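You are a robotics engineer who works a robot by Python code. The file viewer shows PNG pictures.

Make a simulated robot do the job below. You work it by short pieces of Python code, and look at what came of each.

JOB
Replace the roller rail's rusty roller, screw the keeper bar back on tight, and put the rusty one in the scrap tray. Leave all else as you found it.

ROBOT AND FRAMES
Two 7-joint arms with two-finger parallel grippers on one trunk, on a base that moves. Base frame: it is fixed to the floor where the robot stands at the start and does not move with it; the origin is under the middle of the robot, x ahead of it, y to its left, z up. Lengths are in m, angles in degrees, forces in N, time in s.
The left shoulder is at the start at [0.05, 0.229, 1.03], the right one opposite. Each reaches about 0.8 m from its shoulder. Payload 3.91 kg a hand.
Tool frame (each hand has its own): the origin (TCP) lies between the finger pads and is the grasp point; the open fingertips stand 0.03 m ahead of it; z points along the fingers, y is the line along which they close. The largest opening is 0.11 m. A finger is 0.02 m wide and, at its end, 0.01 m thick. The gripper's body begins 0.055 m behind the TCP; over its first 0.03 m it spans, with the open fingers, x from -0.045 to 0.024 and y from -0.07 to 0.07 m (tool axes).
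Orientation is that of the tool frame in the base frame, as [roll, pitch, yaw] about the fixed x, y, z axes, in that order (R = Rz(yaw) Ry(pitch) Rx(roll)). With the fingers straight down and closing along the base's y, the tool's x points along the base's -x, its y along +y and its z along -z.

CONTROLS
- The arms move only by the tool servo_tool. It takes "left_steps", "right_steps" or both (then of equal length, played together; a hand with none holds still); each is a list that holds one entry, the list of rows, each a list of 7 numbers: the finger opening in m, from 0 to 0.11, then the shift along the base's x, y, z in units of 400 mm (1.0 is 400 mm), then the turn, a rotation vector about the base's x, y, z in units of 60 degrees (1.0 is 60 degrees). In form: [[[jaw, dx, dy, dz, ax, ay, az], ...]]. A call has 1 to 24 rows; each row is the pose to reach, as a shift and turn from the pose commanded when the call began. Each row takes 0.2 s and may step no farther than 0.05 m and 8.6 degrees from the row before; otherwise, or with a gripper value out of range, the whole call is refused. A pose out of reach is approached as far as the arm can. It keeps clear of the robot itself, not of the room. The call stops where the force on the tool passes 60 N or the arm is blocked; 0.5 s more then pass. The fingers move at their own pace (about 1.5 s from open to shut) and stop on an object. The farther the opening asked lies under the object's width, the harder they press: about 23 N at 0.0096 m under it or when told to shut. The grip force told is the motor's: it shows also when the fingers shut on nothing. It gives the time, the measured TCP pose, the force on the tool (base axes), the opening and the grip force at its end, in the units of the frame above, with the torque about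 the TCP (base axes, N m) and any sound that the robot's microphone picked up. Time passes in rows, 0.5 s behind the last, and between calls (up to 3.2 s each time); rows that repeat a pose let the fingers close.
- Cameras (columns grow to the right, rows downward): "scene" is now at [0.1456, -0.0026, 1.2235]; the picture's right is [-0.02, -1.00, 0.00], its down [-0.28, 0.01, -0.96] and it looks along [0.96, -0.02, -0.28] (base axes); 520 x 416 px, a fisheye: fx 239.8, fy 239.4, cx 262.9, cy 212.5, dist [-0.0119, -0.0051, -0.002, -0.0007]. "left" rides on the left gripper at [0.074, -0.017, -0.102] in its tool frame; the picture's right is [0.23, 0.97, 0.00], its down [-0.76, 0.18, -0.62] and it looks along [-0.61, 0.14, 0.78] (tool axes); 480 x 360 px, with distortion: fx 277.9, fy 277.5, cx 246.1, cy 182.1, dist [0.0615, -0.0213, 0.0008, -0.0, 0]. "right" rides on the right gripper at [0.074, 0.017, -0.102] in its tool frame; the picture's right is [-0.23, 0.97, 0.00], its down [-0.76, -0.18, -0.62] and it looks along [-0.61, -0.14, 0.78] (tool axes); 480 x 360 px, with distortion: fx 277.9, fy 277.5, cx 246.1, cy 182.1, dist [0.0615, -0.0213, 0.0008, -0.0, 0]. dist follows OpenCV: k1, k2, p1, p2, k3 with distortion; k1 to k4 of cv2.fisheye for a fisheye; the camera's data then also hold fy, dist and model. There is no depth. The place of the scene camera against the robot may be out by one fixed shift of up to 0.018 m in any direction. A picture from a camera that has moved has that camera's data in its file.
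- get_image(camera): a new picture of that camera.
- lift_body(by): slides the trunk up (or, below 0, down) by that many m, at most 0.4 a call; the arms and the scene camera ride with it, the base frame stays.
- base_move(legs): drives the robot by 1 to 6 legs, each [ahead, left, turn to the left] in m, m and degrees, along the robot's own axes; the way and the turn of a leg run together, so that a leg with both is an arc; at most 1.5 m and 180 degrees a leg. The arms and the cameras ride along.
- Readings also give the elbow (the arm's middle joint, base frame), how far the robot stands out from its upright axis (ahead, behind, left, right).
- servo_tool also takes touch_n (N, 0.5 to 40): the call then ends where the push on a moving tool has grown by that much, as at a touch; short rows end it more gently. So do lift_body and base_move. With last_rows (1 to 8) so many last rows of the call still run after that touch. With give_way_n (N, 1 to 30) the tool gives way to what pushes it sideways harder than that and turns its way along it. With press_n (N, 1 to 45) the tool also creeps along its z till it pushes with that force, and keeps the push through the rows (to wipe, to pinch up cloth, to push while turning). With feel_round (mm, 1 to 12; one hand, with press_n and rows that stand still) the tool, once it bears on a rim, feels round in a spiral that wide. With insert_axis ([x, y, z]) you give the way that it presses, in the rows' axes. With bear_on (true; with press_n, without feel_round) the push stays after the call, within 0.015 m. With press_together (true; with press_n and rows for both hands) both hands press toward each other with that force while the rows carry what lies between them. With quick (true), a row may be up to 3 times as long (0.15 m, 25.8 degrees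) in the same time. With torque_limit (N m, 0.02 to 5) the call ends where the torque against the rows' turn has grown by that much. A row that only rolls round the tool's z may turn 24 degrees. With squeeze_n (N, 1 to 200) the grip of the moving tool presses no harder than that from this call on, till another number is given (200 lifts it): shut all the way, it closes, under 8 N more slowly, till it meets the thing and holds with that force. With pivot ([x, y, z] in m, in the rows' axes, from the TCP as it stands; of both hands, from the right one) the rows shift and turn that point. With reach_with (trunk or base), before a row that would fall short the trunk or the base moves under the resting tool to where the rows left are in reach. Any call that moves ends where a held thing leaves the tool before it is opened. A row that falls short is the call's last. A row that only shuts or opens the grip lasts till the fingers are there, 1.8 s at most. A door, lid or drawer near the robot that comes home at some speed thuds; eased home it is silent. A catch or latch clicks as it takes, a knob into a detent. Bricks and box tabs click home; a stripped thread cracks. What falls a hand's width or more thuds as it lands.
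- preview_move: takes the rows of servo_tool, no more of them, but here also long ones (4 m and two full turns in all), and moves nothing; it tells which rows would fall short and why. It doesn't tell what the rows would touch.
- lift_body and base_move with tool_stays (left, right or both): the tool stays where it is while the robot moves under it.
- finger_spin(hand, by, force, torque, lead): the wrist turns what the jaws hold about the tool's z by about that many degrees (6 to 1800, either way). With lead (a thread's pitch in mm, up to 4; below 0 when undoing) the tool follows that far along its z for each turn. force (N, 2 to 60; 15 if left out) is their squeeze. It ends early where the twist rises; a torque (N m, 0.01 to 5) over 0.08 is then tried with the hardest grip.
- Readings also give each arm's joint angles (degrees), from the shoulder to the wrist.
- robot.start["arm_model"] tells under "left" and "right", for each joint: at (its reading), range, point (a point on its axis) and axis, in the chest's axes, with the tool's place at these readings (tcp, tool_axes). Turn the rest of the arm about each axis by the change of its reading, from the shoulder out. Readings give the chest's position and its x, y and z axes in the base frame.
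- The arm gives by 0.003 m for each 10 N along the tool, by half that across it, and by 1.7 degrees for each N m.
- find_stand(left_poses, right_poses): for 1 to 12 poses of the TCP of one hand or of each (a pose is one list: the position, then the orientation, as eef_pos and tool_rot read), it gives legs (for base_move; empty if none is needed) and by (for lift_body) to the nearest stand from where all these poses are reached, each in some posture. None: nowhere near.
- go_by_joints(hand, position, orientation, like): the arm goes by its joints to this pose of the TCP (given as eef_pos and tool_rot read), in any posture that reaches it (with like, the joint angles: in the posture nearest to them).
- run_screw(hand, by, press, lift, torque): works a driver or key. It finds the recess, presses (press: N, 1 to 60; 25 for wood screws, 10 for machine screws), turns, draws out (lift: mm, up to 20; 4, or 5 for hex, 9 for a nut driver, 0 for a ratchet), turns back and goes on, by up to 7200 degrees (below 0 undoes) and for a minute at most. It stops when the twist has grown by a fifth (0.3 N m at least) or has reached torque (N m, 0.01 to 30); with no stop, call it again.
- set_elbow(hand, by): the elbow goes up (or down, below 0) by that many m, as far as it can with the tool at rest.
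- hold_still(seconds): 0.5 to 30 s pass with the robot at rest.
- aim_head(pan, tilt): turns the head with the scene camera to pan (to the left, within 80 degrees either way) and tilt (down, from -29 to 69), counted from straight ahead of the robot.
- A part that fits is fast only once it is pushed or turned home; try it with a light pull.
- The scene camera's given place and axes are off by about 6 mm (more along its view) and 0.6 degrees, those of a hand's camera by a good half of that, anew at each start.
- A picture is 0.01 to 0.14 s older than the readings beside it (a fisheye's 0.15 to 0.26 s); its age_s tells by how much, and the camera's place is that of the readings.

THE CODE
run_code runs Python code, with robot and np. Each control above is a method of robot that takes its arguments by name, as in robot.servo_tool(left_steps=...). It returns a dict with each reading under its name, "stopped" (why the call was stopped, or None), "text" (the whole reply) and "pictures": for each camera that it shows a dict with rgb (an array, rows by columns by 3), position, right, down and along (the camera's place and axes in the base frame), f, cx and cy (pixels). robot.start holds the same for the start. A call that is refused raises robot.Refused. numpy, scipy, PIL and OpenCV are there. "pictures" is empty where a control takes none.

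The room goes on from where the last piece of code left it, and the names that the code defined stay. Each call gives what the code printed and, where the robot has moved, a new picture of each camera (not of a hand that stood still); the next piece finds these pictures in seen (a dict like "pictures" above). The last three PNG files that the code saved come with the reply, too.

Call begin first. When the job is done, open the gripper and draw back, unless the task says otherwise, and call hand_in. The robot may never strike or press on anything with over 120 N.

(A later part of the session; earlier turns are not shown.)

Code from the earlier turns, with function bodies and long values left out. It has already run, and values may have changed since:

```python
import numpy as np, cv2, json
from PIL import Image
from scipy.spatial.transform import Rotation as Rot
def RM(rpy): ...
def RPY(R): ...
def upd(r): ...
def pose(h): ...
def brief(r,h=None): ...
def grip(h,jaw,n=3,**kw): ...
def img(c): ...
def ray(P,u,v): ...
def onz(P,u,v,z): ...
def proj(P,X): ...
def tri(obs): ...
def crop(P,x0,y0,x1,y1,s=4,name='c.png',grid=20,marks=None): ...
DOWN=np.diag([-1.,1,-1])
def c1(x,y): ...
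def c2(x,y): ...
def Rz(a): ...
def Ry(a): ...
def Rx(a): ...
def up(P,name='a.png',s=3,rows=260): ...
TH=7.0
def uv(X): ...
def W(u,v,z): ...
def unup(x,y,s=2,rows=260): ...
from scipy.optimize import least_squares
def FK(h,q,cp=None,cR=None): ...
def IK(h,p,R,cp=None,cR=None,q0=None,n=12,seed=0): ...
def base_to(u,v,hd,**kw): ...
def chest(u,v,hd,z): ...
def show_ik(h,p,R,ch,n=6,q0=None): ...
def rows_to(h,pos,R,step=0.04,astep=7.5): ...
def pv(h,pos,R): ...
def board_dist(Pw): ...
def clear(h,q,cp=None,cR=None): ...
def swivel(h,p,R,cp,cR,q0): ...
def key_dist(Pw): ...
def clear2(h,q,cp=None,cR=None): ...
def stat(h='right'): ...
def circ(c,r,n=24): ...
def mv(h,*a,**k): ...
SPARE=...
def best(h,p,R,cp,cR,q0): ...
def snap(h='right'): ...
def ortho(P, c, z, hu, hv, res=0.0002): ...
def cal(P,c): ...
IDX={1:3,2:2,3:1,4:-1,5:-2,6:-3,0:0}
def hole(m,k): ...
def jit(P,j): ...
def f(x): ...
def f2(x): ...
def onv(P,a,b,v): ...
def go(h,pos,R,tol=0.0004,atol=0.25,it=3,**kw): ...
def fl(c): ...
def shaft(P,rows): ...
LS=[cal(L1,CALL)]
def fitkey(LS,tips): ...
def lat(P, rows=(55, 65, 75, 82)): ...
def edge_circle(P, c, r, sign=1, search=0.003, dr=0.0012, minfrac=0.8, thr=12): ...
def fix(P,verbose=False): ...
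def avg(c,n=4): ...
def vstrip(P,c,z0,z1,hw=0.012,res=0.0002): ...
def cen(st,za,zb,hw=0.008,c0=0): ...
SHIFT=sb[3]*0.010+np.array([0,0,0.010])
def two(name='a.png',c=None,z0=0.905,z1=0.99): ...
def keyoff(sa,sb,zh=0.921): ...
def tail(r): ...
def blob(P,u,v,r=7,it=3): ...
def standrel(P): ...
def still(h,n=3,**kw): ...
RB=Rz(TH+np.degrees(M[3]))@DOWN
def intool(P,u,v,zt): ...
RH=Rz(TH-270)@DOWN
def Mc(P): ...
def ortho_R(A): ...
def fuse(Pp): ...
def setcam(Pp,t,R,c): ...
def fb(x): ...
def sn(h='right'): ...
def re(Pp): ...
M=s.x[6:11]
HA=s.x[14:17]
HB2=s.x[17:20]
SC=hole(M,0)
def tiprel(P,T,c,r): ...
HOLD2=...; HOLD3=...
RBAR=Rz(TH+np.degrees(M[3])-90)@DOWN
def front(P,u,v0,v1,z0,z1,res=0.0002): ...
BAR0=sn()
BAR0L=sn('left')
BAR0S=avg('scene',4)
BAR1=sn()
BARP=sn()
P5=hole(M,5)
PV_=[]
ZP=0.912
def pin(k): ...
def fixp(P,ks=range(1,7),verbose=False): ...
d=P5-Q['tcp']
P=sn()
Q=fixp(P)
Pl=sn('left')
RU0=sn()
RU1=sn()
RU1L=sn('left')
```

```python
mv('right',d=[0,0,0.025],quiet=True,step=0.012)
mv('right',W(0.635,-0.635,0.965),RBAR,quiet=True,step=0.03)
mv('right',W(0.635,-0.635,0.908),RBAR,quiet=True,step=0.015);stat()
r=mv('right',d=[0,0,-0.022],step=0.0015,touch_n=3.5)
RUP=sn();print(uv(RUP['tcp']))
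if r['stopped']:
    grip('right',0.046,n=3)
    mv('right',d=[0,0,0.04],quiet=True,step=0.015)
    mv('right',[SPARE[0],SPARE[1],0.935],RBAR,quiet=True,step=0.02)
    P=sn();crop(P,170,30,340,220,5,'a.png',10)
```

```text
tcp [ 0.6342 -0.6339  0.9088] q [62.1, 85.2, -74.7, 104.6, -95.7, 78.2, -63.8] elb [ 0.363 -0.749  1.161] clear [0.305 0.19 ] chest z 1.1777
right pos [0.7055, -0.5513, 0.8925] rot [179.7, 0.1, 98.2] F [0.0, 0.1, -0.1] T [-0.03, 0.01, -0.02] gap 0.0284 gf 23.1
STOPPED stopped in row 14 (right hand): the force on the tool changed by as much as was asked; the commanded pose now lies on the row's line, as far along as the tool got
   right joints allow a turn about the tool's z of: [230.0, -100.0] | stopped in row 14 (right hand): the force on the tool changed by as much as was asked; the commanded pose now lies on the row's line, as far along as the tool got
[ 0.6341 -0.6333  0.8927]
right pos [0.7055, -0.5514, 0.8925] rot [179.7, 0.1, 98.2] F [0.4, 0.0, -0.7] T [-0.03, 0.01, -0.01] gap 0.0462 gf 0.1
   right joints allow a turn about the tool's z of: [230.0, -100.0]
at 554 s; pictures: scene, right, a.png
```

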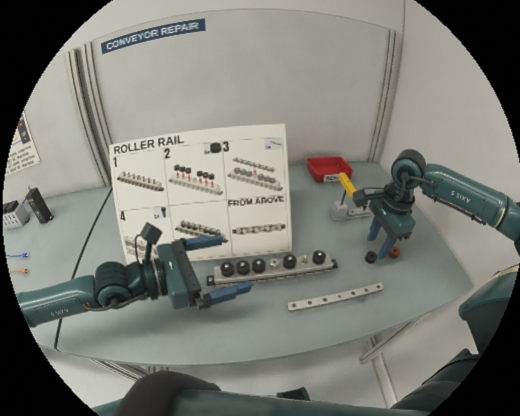

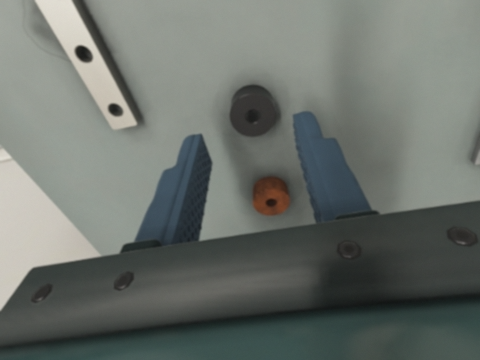

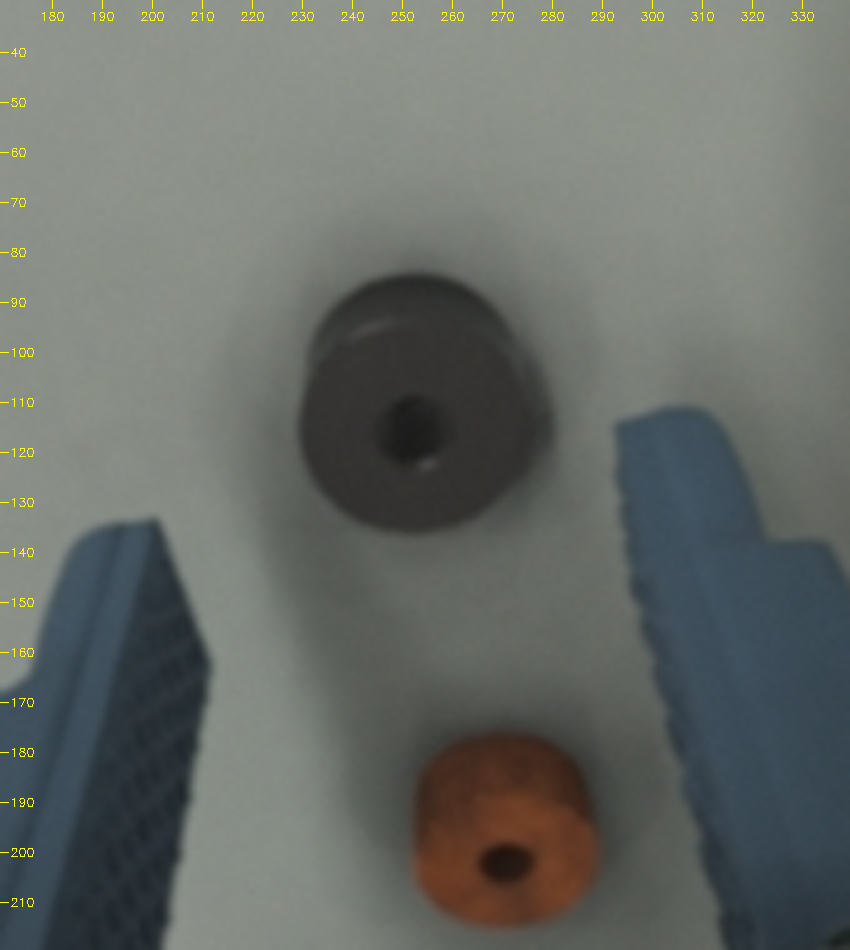

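```python
ZR=0.8765
RHOLE=intool(RU1,249.8,153.2,0.8925-ZR);print('rusty hole in tool',RHOLE*1000)
X=onz(P,252.3,115.8,ZR);d=X-(P['tcp']+P['R']@RHOLE);print(uv(d)*1000)
mv('right',d=d+[0,0,0.008],quiet=True,step=0.012)
P=sn();q=blob(P,*proj(P,X)[0],r=11);X=onz(P,*q,ZR);d=X-(P['tcp']+P['R']@RHOLE);print(q,uv(d)*1000)
mv('right',d=d,step=0.003,touch_n=4)
grip('right',0.0,n=3)
SP0=sn();print(uv(SP0['tcp']))
mv('right',d=[0,0,0.08],quiet=True,step=0.015)
SP1=sn();crop(SP1,200,90,300,190,8,'a.png',10,marks=[(249.8,153.2)])
```

```text
rusty hole in tool [ 0.6336  0.0563 16.    ]
[  1.667   -0.9336 -43.5088]
(np.float64(250.41286980949874), np.float64(146.4104995171627)) [ 0.205  -0.8544 -7.7474]
right pos [0.6988, -0.4786, 0.8916] rot [-179.9, -0.1, 98.1] F [-0.4, 0.5, 0.0] T [0.01, -0.01, 0.01] gap 0.0462 gf 0.1
   right joints allow a turn about the tool's z of: [220.0, -120.0]
right pos [0.6987, -0.4786, 0.8916] rot [-179.9, -0.1, 98.1] F [0.3, -0.1, 0.7] T [0.0, 0.03, -0.01] gap 0.0277 gf 23.1
   right joints allow a turn about the tool's z of: [220.0, -120.0]
[ 0.6355 -0.5608  0.891 ]
at 561 s; pictures: scene, right, a.png
```

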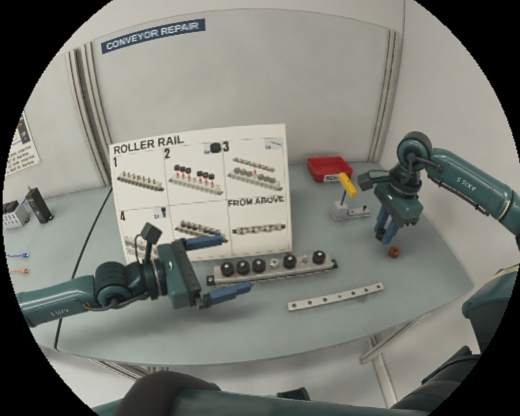

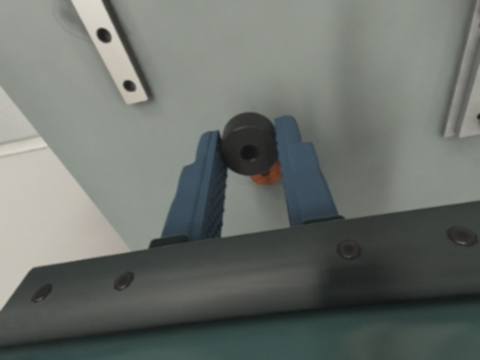

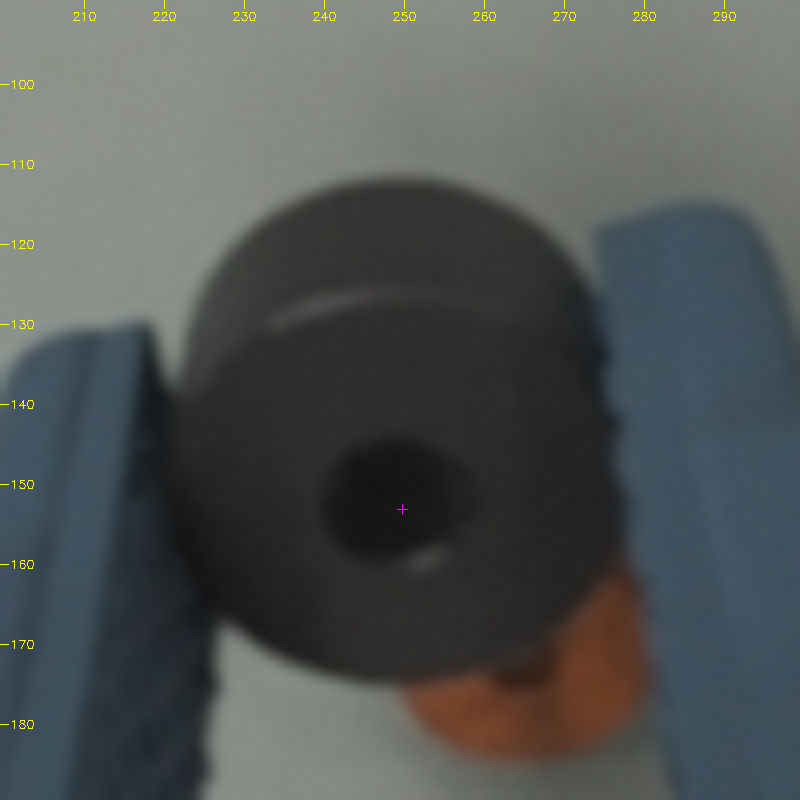

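```python
SH=intool(SP1,249.0,151.8,0.0150);print(SH*1000)
for Pp in (RU0,RU1):
    Q=fixp(Pp,ks=[4],verbose=True);print('rusty rel',uv(Q['tcp']+Q['R']@RHOLE-P5)*1000)
mv('right',[P5[0],P5[1],0.975],RBAR,quiet=True,step=0.025)
def align(T,target,z,fixf,n=3,tol=0.0005):
    for i in range(n):
        P=sn();Q=fixf(P);e=Q['tcp']+Q['R']@T-target;e[2]=Q['tcp'][2]-z;print('  err',(uv(e)*1000).round(2),Q['n'])
        if np.linalg.norm(e[:2])<tol and abs(e[2])<0.002: break
        if i<n-1: mv('right',d=-e,quiet=True,step=0.006)
    return P,Q,e
P,Q,e=align(SH+[0,0,0.016],P5,0.949,lambda P:fixp(P,ks=[3,4]),n=4)
Pl=sn('left');crop(Pl,210,10,320,120,8,'b.png',10);crop(P,170,30,340,220,5,'a.png',10)
```

```text
[ 2.1359 -0.0199 15.    ]
4 [-0.19 -0.02  0.  ] 3.67 0.3 1.0 True
rusty rel [ 0.0637  0.4414 -9.0176]
4 [1.37 0.28 0.  ] 3.77 0.17 1.0 True
rusty rel [ 1.0877  0.9914 20.091 ]
  err [-1.86  2.75 24.87] 1
  err [ 1.43 -0.19 -0.62] 1
  err [ 0.42 -0.07  0.35] 1
at 567 s; pictures: scene, right, b.png, a.png
```

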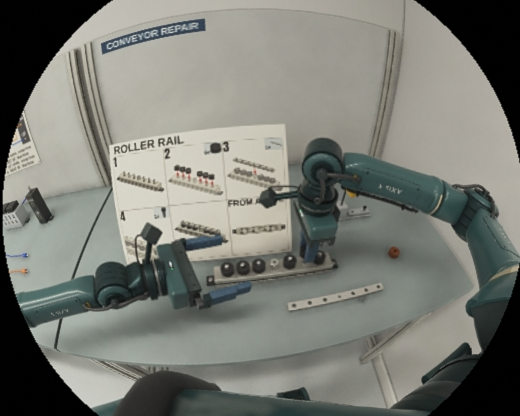

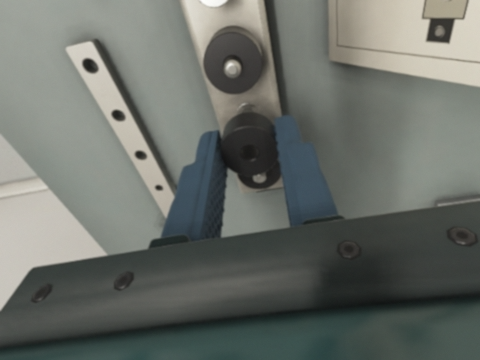

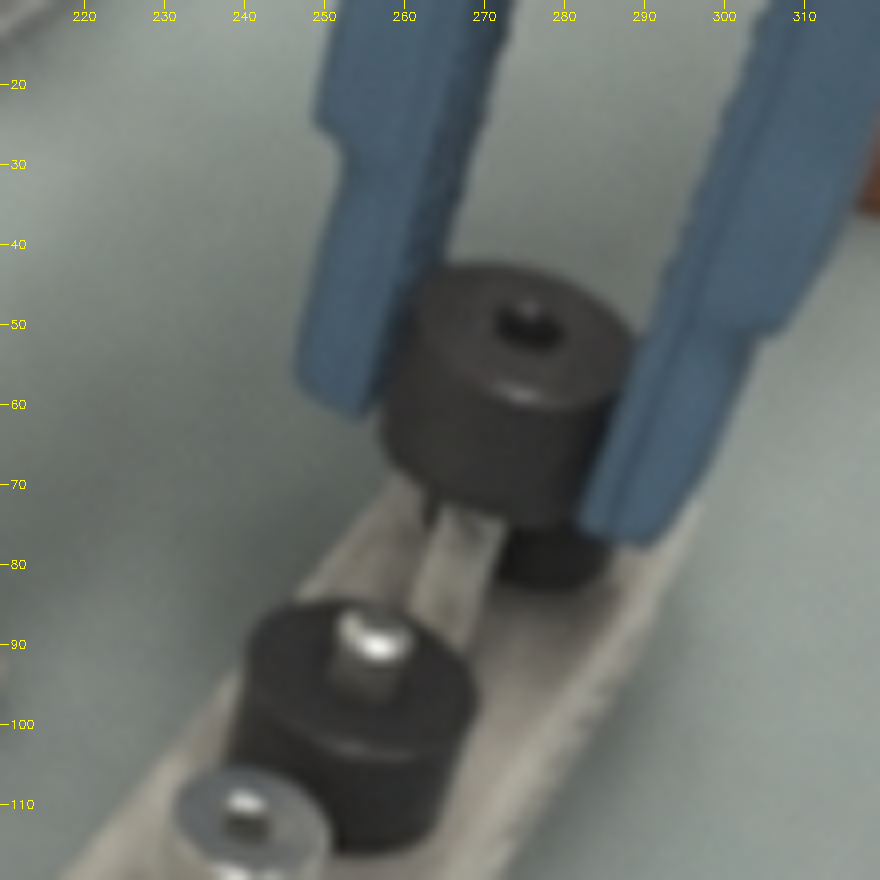

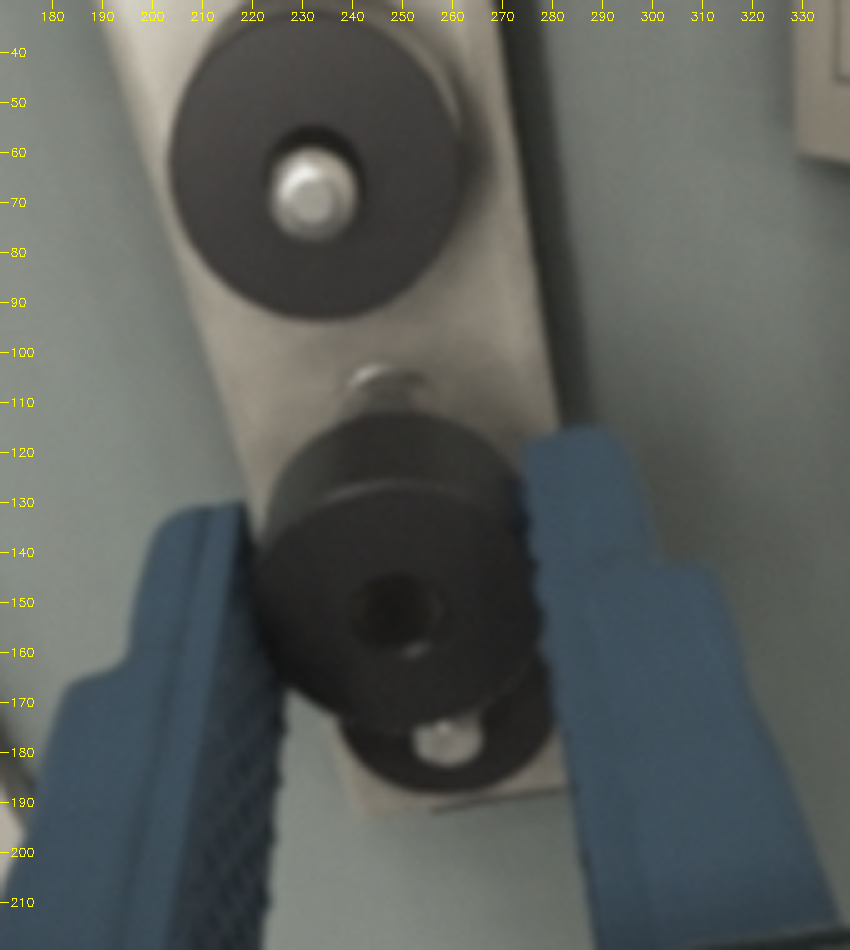

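```python
r=mv('right',d=[0,0,-0.032],step=0.0015,touch_n=5)
P=sn();print(P['tcp'][2]);Pl=sn('left');crop(Pl,210,20,320,130,8,'b.png',10);crop(P,170,30,340,220,5,'a.png',10)
```

```text
right pos [0.6792, -0.3002, 0.9218] rot [-180.0, -0.1, 98.1] F [-0.1, 0.9, 0.4] T [0.04, 0.03, 0.03] gap 0.0277 gf 23.5
STOPPED stopped in row 22 (right hand): the force on the tool changed by as much as was asked; the commanded pose now lies on the row's line, as far along as the tool got
   right joints allow a turn about the tool's z of: [200.0, -150.0] | stopped in row 22 (right hand): the force on the tool changed by as much as was asked; the commanded pose now lies on the row's line, as far along as the tool got
0.9226628946788289
at 572 s; pictures: scene, right, b.png, a.png
```

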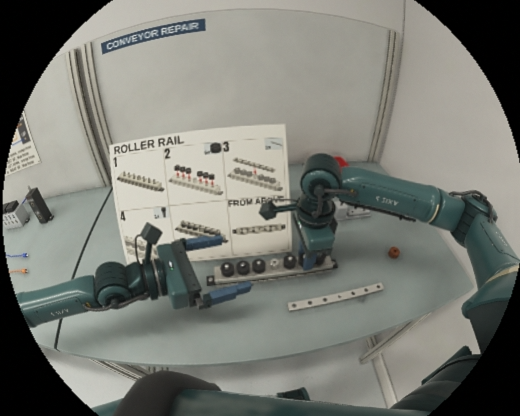

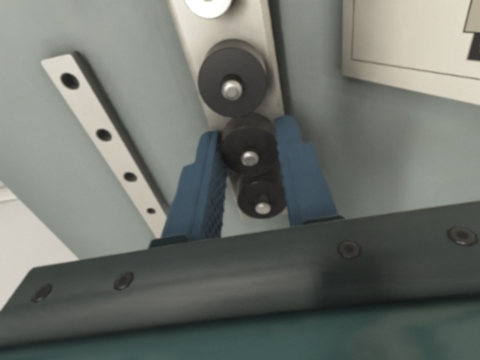

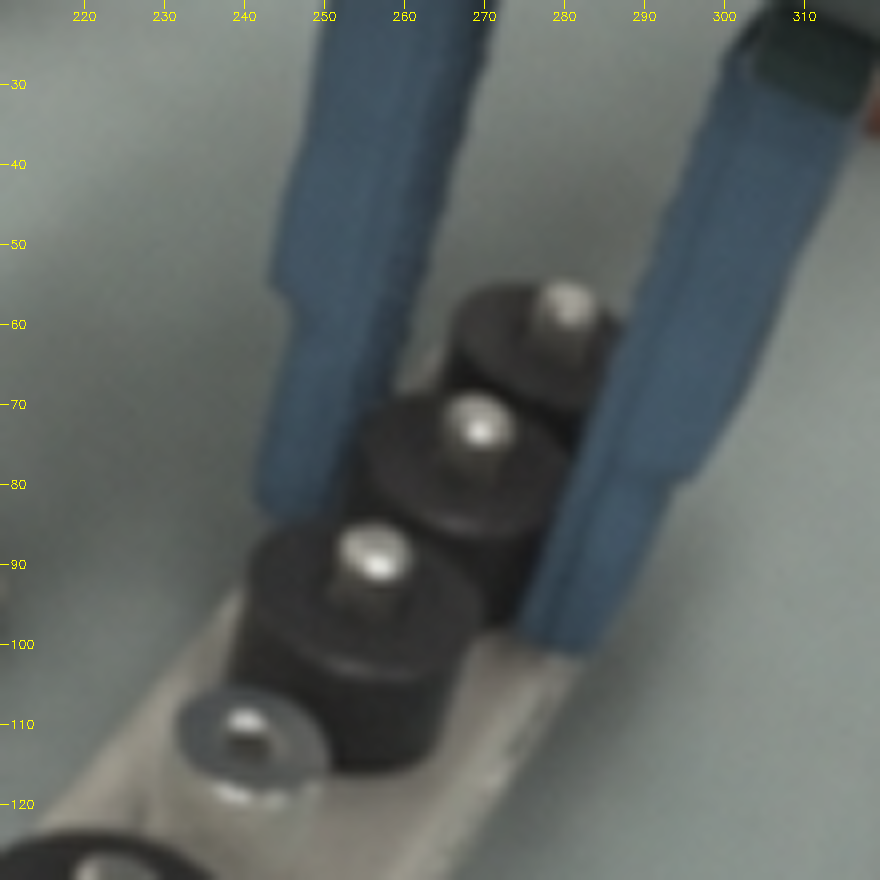

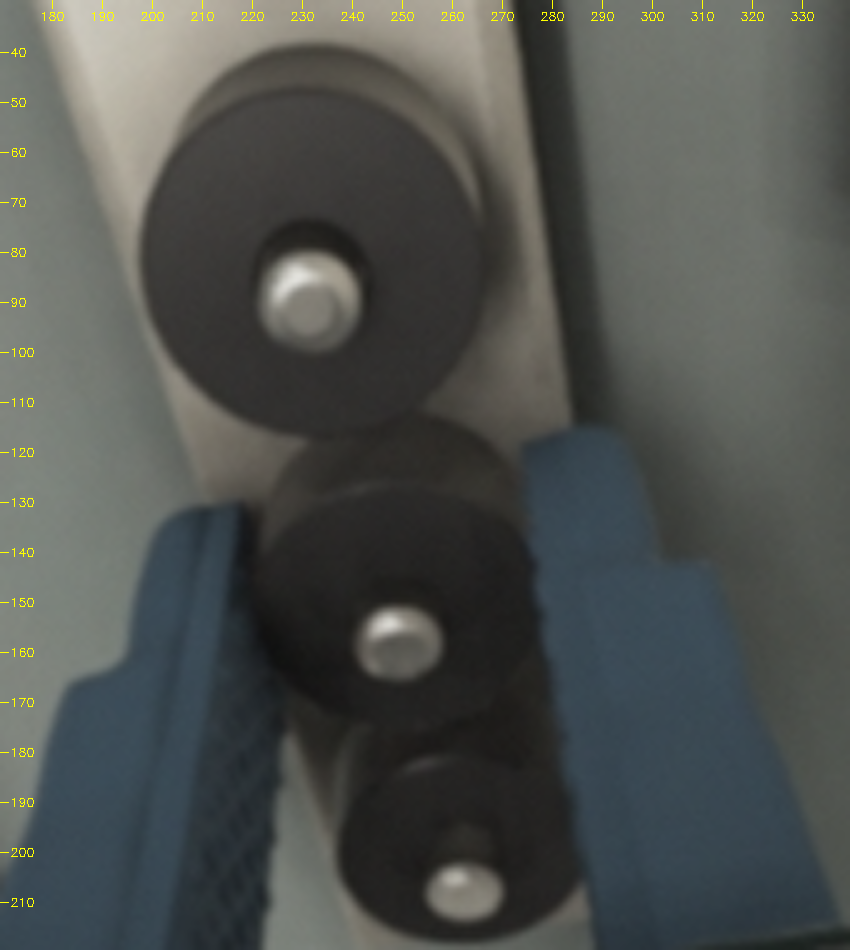

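```python
grip('right',0.044,n=3)
mv('right',d=[0,0,0.05],quiet=True,step=0.012)
NEWL=sn('left');crop(NEWL,210,20,320,130,8,'b.png',10)
mv('right',BARP['tcp']+[0,0,0.07],RBAR,quiet=True,step=0.025,jaw=0.032)
mv('right',BARP['tcp']+[0,0,0.02],RBAR,quiet=True,step=0.015)
ZBT=0.8915-(0.9396-M[2])
def barpose(P,c0,z):
    ax=Rz(TH+np.degrees(M[3]))@np.array([0,1.,0]);pts={}
    for k in (2,3,0,4,5):
        X=c0+ax*IDX[k]*M[4];X[2]=z;q=proj(P,X)[0]
        if not(12<q[1]<203): continue
        r=edge_circle(P,X,0.0033 if k==0 else 0.0044,dr=0.001)
        if r is not None and r[3]>0.8 and r[2]<0.45: pts[k]=r[0]
    i=np.array([IDX[k] for k in pts]);X=np.array(list(pts.values()));A=np.c_[np.ones(len(i)),i];co=np.linalg.lstsq(A,X,rcond=None)[0]
    return co[0],np.degrees(np.arctan2(-co[1][0],co[1][1])),np.linalg.norm(co[1]),list(pts)
for n,Pp in (('BAR0',BAR0),('BAR1',BAR1),('BARP',BARP)):
    c,a,pt,ks=barpose(Pp,Pp['tcp'].copy(),Pp['tcp'][2]-0.024);print(n,Pp['R'].T@(c-Pp['tcp'])*1000,a-(RPY(Pp['R'])[2]-90),pt,ks)
P=sn();c,a,pt,ks=barpose(P,BARP['tcp'].copy(),ZBT);print(uv(c),a,pt,ks,uv(c-P['tcp'])*1000,RPY(P['R']))
```

```text
right pos [0.6792, -0.3007, 0.9217] rot [180.0, 0.2, 98.1] F [-0.1, 0.7, -0.3] T [-0.02, 0.01, -0.02] gap 0.0434 gf 0.0
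   right joints allow a turn about the tool's z of: [200.0, -150.0]
BAR0 [-1.1089 -0.2224 23.996 ] -0.06432854100505736 0.033756745045571315 [3, 0, 4]
BAR1 [-1.1189 -0.1911 23.9964] -0.02855997065441862 0.03377630900788241 [3, 0, 4]
BARP [-1.1037 -0.2521 24.0042] -0.19303464928487823 0.033736004092084215 [3, 0, 4]
[ 0.5478 -0.4415  0.8675] 8.063639990425685 0.03367364271966067 [3, 0, 4] [ -1.2148  -1.0944 -44.8762] [-179.9382   -0.2983   98.2041]
at 578 s; pictures: scene, right, b.png
```

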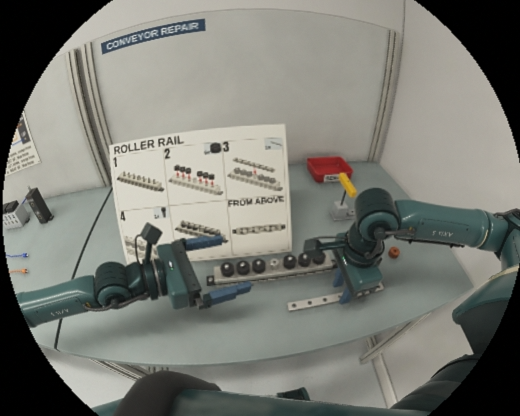

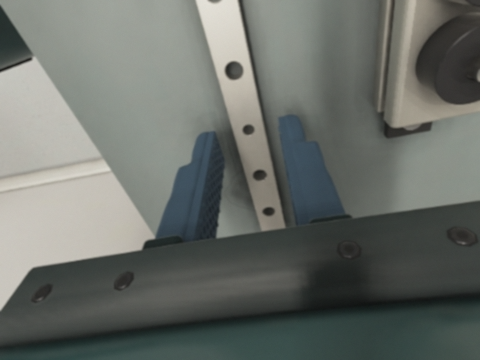

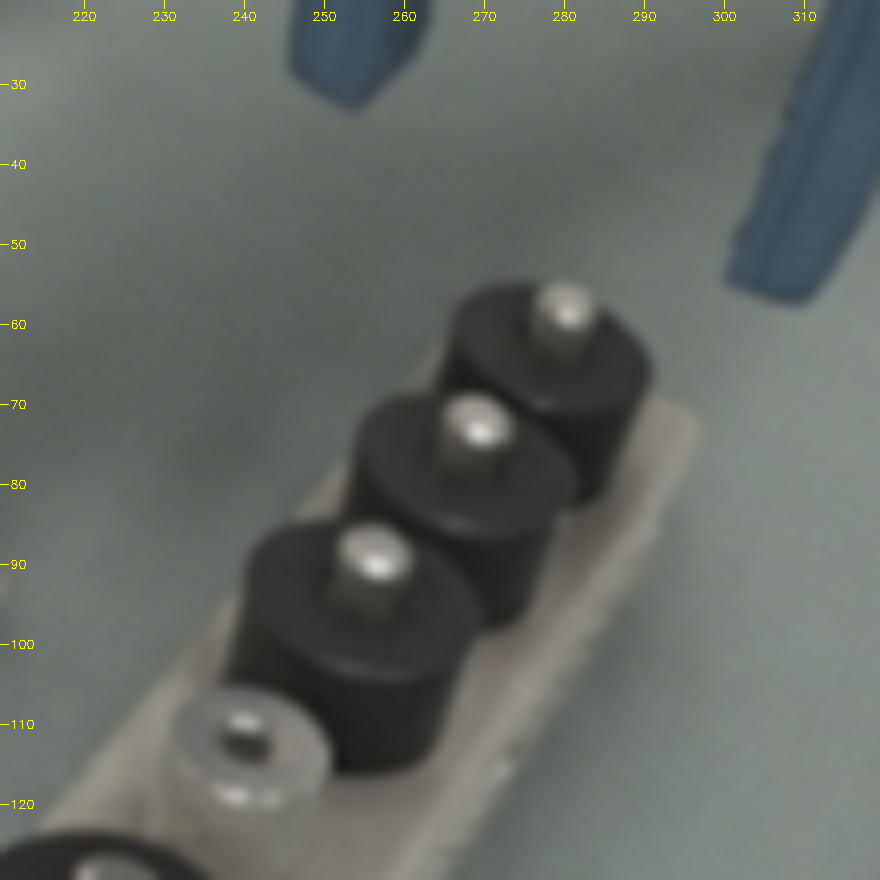

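```python
d=c-P['R']@np.array([-0.0011,-0.0002,0.024])-P['tcp']
mv('right',d=d,step=0.003,touch_n=3.5)
grip('right',0.0,n=3)
P=sn();print(P['tcp'][2])
mv('right',W(0.547,-0.44,0.978),RBAR,quiet=True,step=0.015)
P=sn();c,a,pt,ks=barpose(P,P['tcp'].copy(),P['tcp'][2]-0.024);BT=P['R'].T@(c-P['tcp']);print(BT*1000,a-(RPY(P['R'])[2]-90),pt,ks)
mv('right',W(0.636,-0.44,0.98),RBAR,quiet=True,step=0.025)
mv('right',[SC[0],SC[1],0.975],RBAR,quiet=True,step=0.025)
mv('right',np.array([SC[0],SC[1],0.952-0.024])-RBAR@BT,RBAR,step=0.008,touch_n=4)
Pl=sn('left');Ps=avg('scene',4);P=sn()
crop(Pl,130,20,330,230,4,'a.png',10)
Image.fromarray(np.vstack([cv2.resize(x['rgb'][235:290,205:345],None,fx=8,fy=8,interpolation=cv2.INTER_CUBIC) for x in (BAR0S,Ps)])).save('b.png')
```

```text
right pos [0.595, -0.3707, 0.8915] rot [-179.9, -0.1, 98.1] F [0.2, -0.1, 0.1] T [0.03, -0.02, -0.03] gap 0.0316 gf 0.1
   right joints allow a turn about the tool's z of: [190.0, -150.0]
right pos [0.595, -0.3707, 0.8915] rot [-179.9, -0.2, 98.1] F [0.4, 0.3, 0.0] T [-0.04, 0.01, -0.01] gap 0.0178 gf 23.2
   right joints allow a turn about the tool's z of: [190.0, -150.0]
0.8912460107436626
[-0.2864 -0.249  23.9997] -0.1964409492017385 0.03404197611514496 [3, 4]
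right pos [0.6673, -0.2326, 0.9495] rot [-179.5, 0.3, 98.2] F [0.4, 0.9, -0.1] T [0.02, -0.03, 0.03] gap 0.0178 gf 23.4
   right joints allow a turn about the tool's z of: [190.0, -150.0]
at 589 s; pictures: scene, right, a.png, b.png
```

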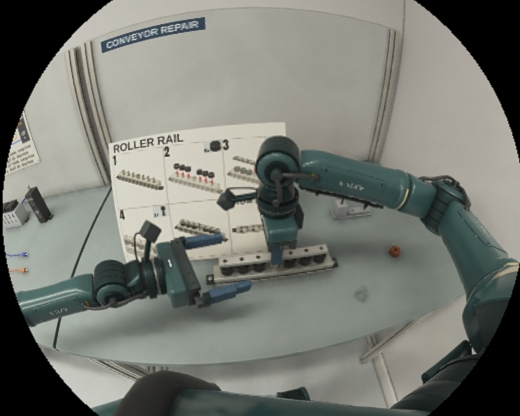

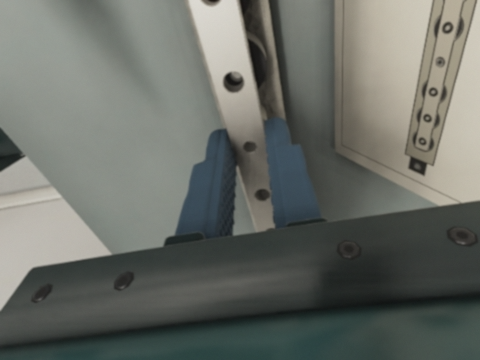

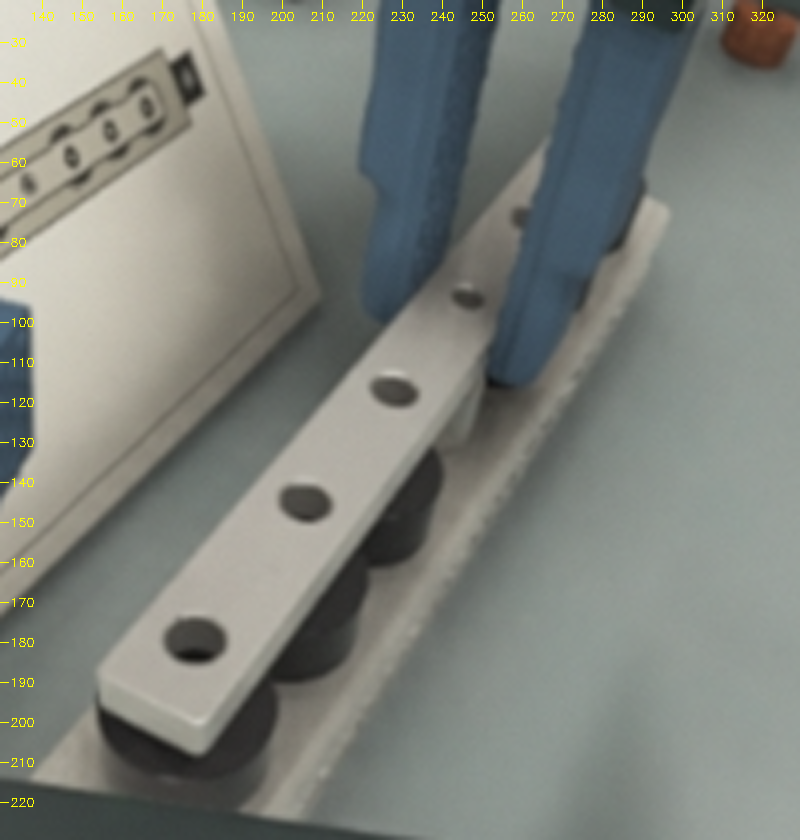

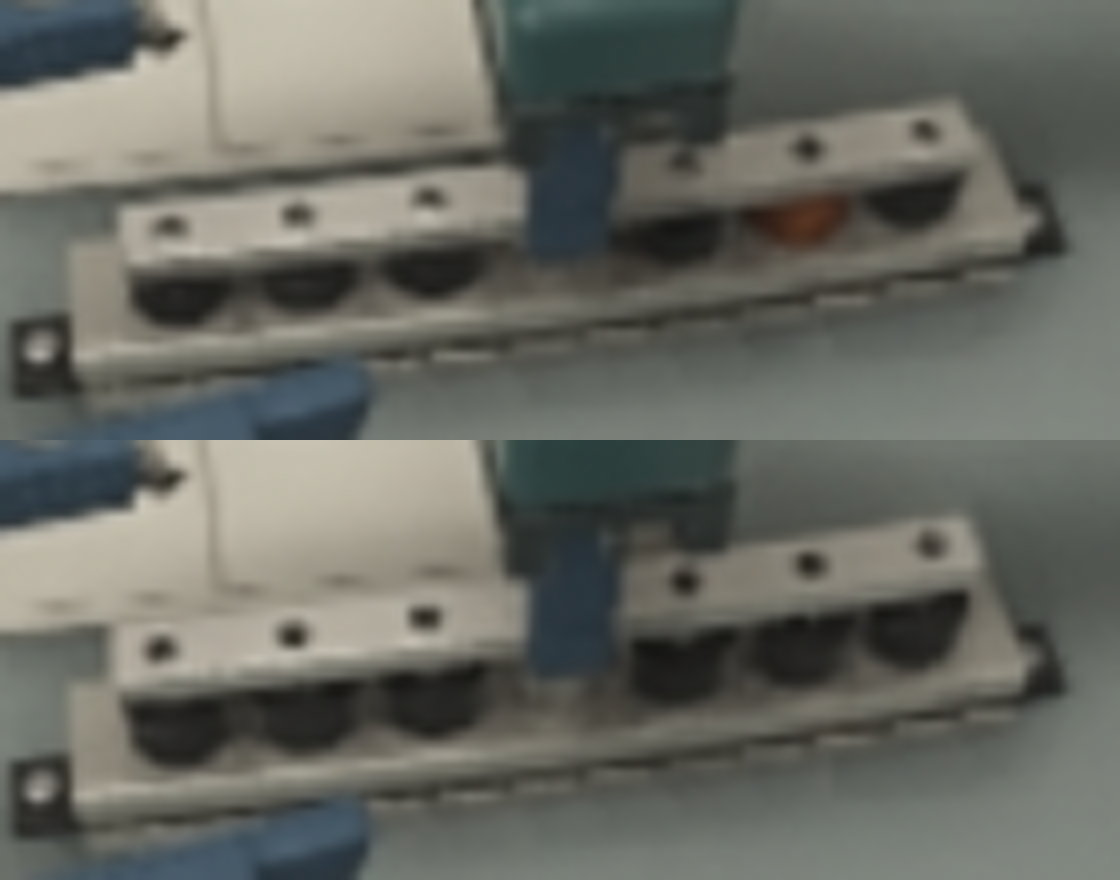

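```python
PLfix={n:LS[0][n] for n in('position','right','down','along')}
def lfix(P): Q=dict(P);Q.update(PLfix);return Q
BS0=dict(BAR0S);BS0['position']=BAR0S['position']+SHIFT
def sfix(P): Q=dict(P);Q.update({n:BS0[n] for n in('position','right','down','along')});return Q
def meas(Pl,Ps,dz):
    Pl=lfix(Pl);Ps=sfix(Ps);o={}
    for k in (1,2,3,0):
        r=edge_circle(Pl,hole(M,k)+[0,0,dz+0.0023],0.0033 if k==0 else 0.0044,dr=0.001)
        if r is not None and r[3]>0.75:o['l',k]=proj(Pl,r[0])[0]
    for k in (1,2,3,5,6):
        q=proj(Ps,hole(M,k)+[0,0,dz])[0];o['s',k]=np.array(blob(Ps,*q,r=3))
    return o
def shiftimg(A,B,box):
    x0,y0,x1,y1=box;a=A['rgb'][y0:y1,x0:x1].astype(np.float32).mean(2);b=B['rgb'][y0:y1,x0:x1].astype(np.float32).mean(2)
    w=np.eye(2,3,dtype=np.float32);cv2.findTransformECC(a,b,w,cv2.MOTION_TRANSLATION,(3,50,1e-4),None,1);return w[:,2]
REF=meas(BAR0L,BAR0S,0)
def baroff(Pl,Ps,dz):
    o=meas(Pl,Ps,dz);sl=shiftimg(BAR0L,Pl,(130,20,200,70));ss=shiftimg(BAR0S,Ps,(130,135,230,200))
    def fo(x):
        r=[]
        for (cam,k),q in o.items():
            if (cam,k) not in REF: continue
            Pc=lfix(Pl) if cam=='l' else sfix(Ps);X0=hole(M,k)+([0,0,0.0023] if cam=='l' else 0)
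            X=X0+W(x[0]-x[3]*IDX[k]*M[4],x[1],x[2]+x[4]*IDX[k]*M[4])
            r+=list(((proj(Pc,X)[0]-proj(Pc,X0)[0])-(q-REF[cam,k]-(sl if cam=='l' else ss)))/0.25)
        return np.r_[r,(x[2]-dz)/0.001,x[4]/0.01]
    s=least_squares(fo,[0,0,dz,0,0],x_scale=0.001);x=s.x
    print('du,dv,dz mm',(x[:3]*1000).round(2),'yaw,pitch deg',np.degrees(x[3:]).round(2),'rms',np.sqrt(np.mean(s.fun**2)).round(2),sl,ss);return x
x=baroff(Pl,Ps,P['tcp'][2]-0.9396)
```

```text
du,dv,dz mm [-0.68  0.77 10.93] yaw,pitch deg [ 0.08 -0.42] rms 0.7 [ 0.0019 -0.0698] [-0.0646 -0.0165]
at 589 s; pictures: none, as the robot has not moved
```

```python
Rc=Rot.from_rotvec(W(-x[4],0,-x[3])).as_matrix()
mv('right',d=-W(x[0],x[1],0.002),R=Rc@pose('right')[1],quiet=True,pivot=[0,0,-0.024])
Pl=sn('left');Ps=avg('scene',4);x=baroff(Pl,Ps,pose('right')[0][2]-0.9396)
r=mv('right',d=W(-x[0]*0.7,-x[1]*0.7,0),quiet=True) if np.hypot(x[0],x[1])>0.0007 else None
r=mv('right',d=[0,0,-0.014],step=0.001,touch_n=6)
Pl=sn('left');Ps=avg('scene',4);x=baroff(Pl,Ps,pose('right')[0][2]-0.9396)
crop(Pl,130,20,330,230,4,'a.png',10)
```

```text
du,dv,dz mm [-0.19  0.67  9.32] yaw,pitch deg [0.03 0.11] rms 0.61 [ 0.04   -0.0585] [-0.0696 -0.0017]
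right pos [0.67, -0.2329, 0.9394] rot [-179.6, -0.3, 98.1] F [0.6, -0.4, -0.7] T [0.01, 0.0, 0.02] gap 0.0178 gf 23.2
STOPPED stopped in row 14 (right hand): the force on the tool changed by as much as was asked; the commanded pose now lies on the row's line, as far along as the tool got
   right joints allow a turn about the tool's z of: [190.0, -150.0] | stopped in row 14 (right hand): the force on the tool changed by as much as was asked; the commanded pose now lies on the row's line, as far along as the tool got
du,dv,dz mm [ 0.86  0.44 -0.02] yaw,pitch deg [0.07 0.18] rms 0.4 [0.0102 0.0975] [0.0211 0.1842]
at 595 s; pictures: scene, right, a.png
```

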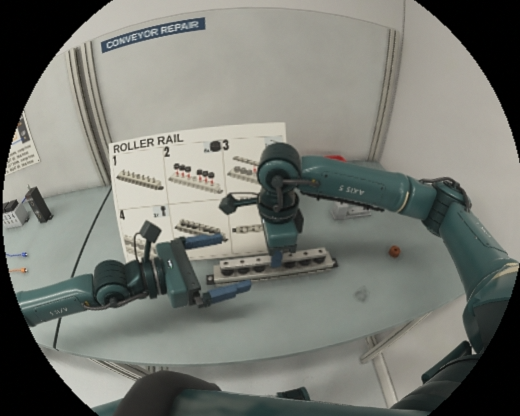

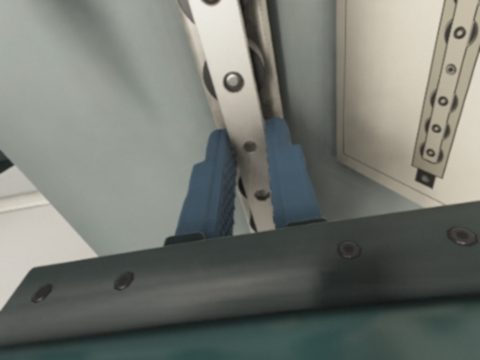

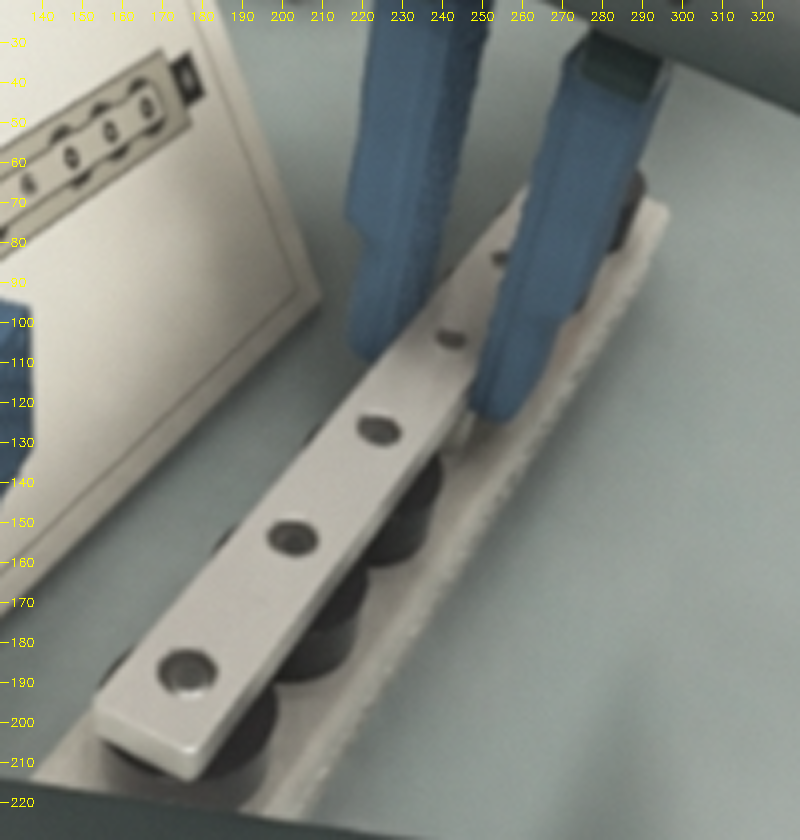

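```python
grip('right',0.032,n=3)
mv('right',d=[0,0,0.04],quiet=True,step=0.012)
BARON=sn();BARONL=sn('left');crop(BARONL,140,30,320,220,4,'b.png',10)
mv('right',W(0.63,-0.40,1.06),Rz(TH-90)@DOWN,quiet=True,step=0.03,jaw=0.022)
mv('right',W(0.70,-0.60,1.07),Rz(TH-190)@DOWN,quiet=True,step=0.03,astep=8.4)
mv('right',W(0.80,-0.63,1.05),RH,quiet=True,step=0.03,astep=8.4)
mv('right',HOLD2['tcp']+[0,0,0.02],RH,quiet=True,step=0.02);stat()
P=sn();crop(P,200,70,300,170,8,'a.png',10)
def headc(P,z=0.888):
    c=HA.copy();c[2]=z;return edge_circle(P,c,0.0048,dr=0.001,thr=8)
for Pp in (HOLD2,HOLD3,P):
    q=proj(Pp,HB2)[0];print(uv(Pp['tcp']),q)
```

```text
right pos [0.67, -0.2329, 0.9394] rot [-179.6, -0.1, 98.2] F [0.1, 0.1, -0.2] T [0.0, 0.0, 0.0] gap 0.0317 gf 0.1
   right joints allow a turn about the tool's z of: [190.0, -150.0]
  tcp [ 0.8007 -0.6168  0.9299] q [77.5, 54.4, -77.8, 60.3, -97.2, 87.9, 103.0] elb [ 0.5   -0.663  1.135] clear [0.248 0.158] chest z 1.1711
[ 0.8018 -0.6155  0.9117] [265.3679 186.0689]
[ 0.8006 -0.616   0.9515] [261.1575 153.5833]
[ 0.8004 -0.6168  0.9303] [262.6587 171.0801]
at 607 s; pictures: scene, right, b.png, a.png
```

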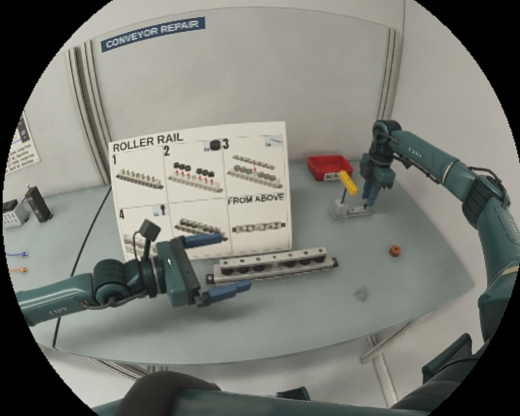

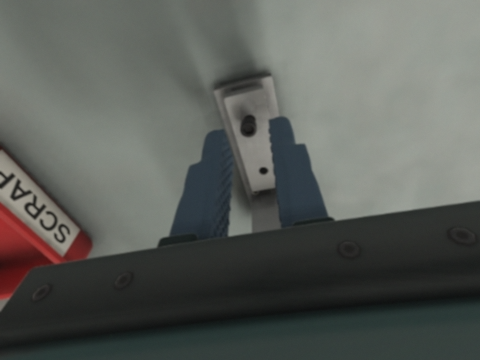

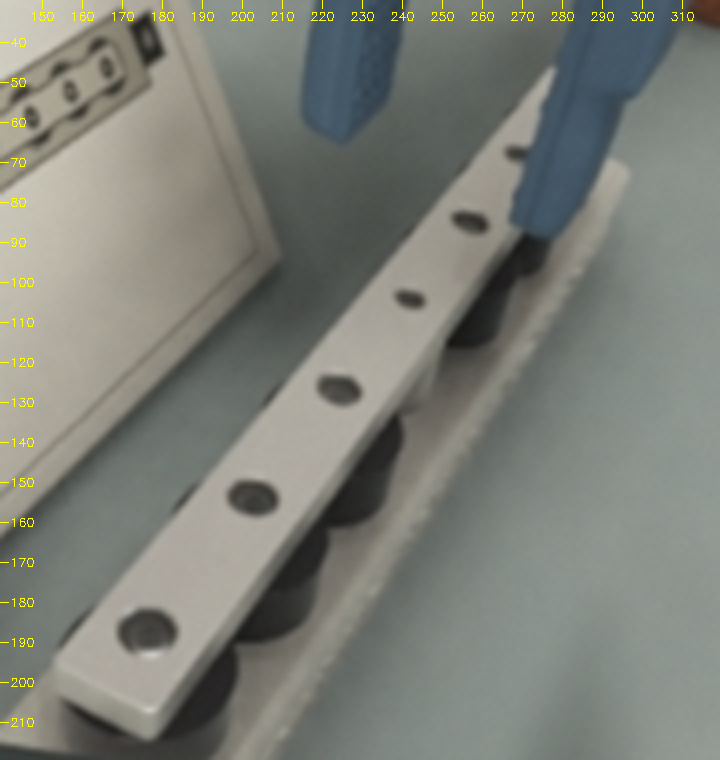

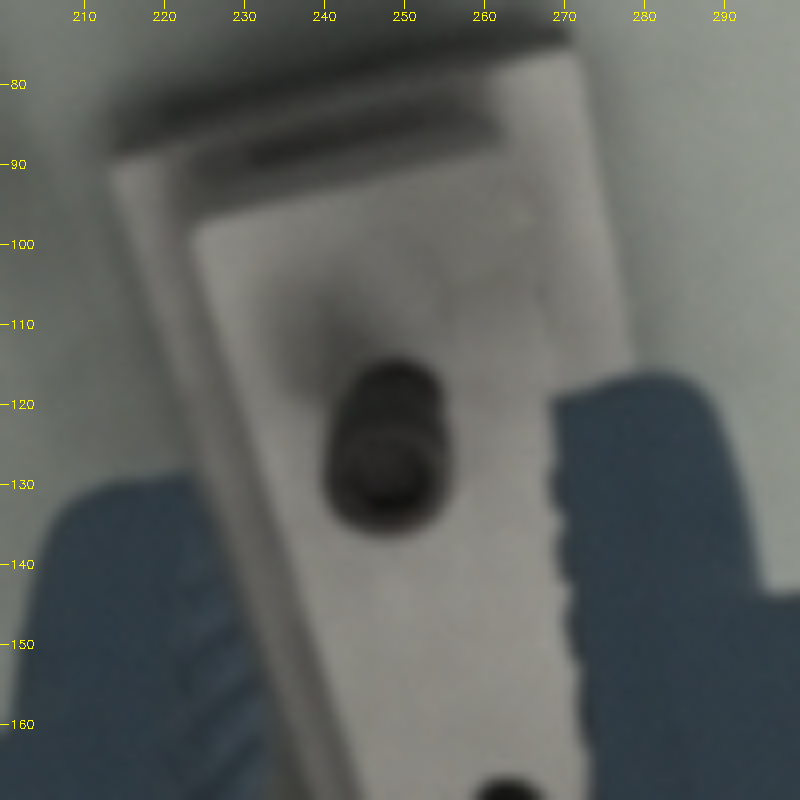

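```python
X=onz(P,248.0,129.3,0.888);T=np.array([0.0008,0.0002,0.0233])
d=X-(P['tcp']+P['R']@T);print(uv(d)*1000)
mv('right',d=d,step=0.004,touch_n=3.5)
P=sn();print(uv(P['tcp']));crop(P,200,90,300,170,8,'a.png',10,marks=[(249.7,144.5)])
```

```text
[  1.1925   0.74   -18.9848]
right pos [0.8715, -0.5112, 0.9121] rot [-179.8, 0.1, -82.9] F [0.0, 0.6, 0.1] T [0.03, -0.01, 0.0] gap 0.0217 gf 0.1
   right joints allow a turn about the tool's z of: [70.0, -270.0]
[ 0.8027 -0.614   0.9125]
at 609 s; pictures: scene, right, a.png
```

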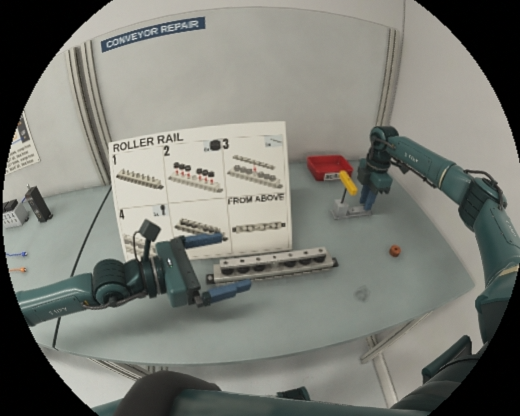

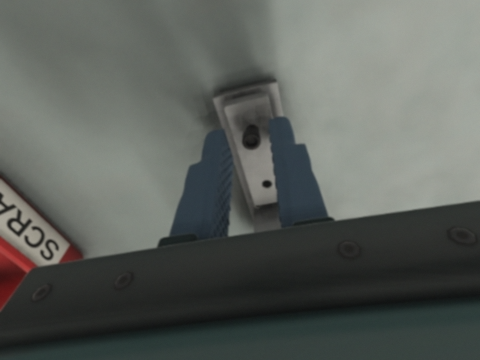

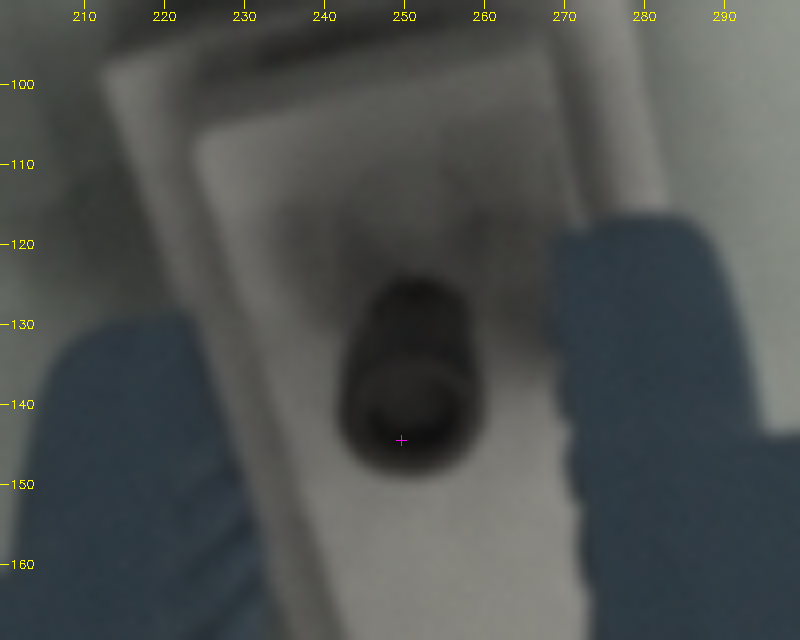

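```python
X=onz(P,250.9,141.3,0.888);d=X-(P['tcp']+P['R']@T);print(uv(d)*1000)
mv('right',d=d,quiet=True)
P=sn();print(uv(P['tcp']));crop(P,200,90,300,170,8,'a.png',10,marks=[(249.7,144.5)])
```

```text
[-0.8465 -1.4401 -1.2146]
[ 0.8027 -0.6165  0.9119]
at 610 s; pictures: scene, a.png
```

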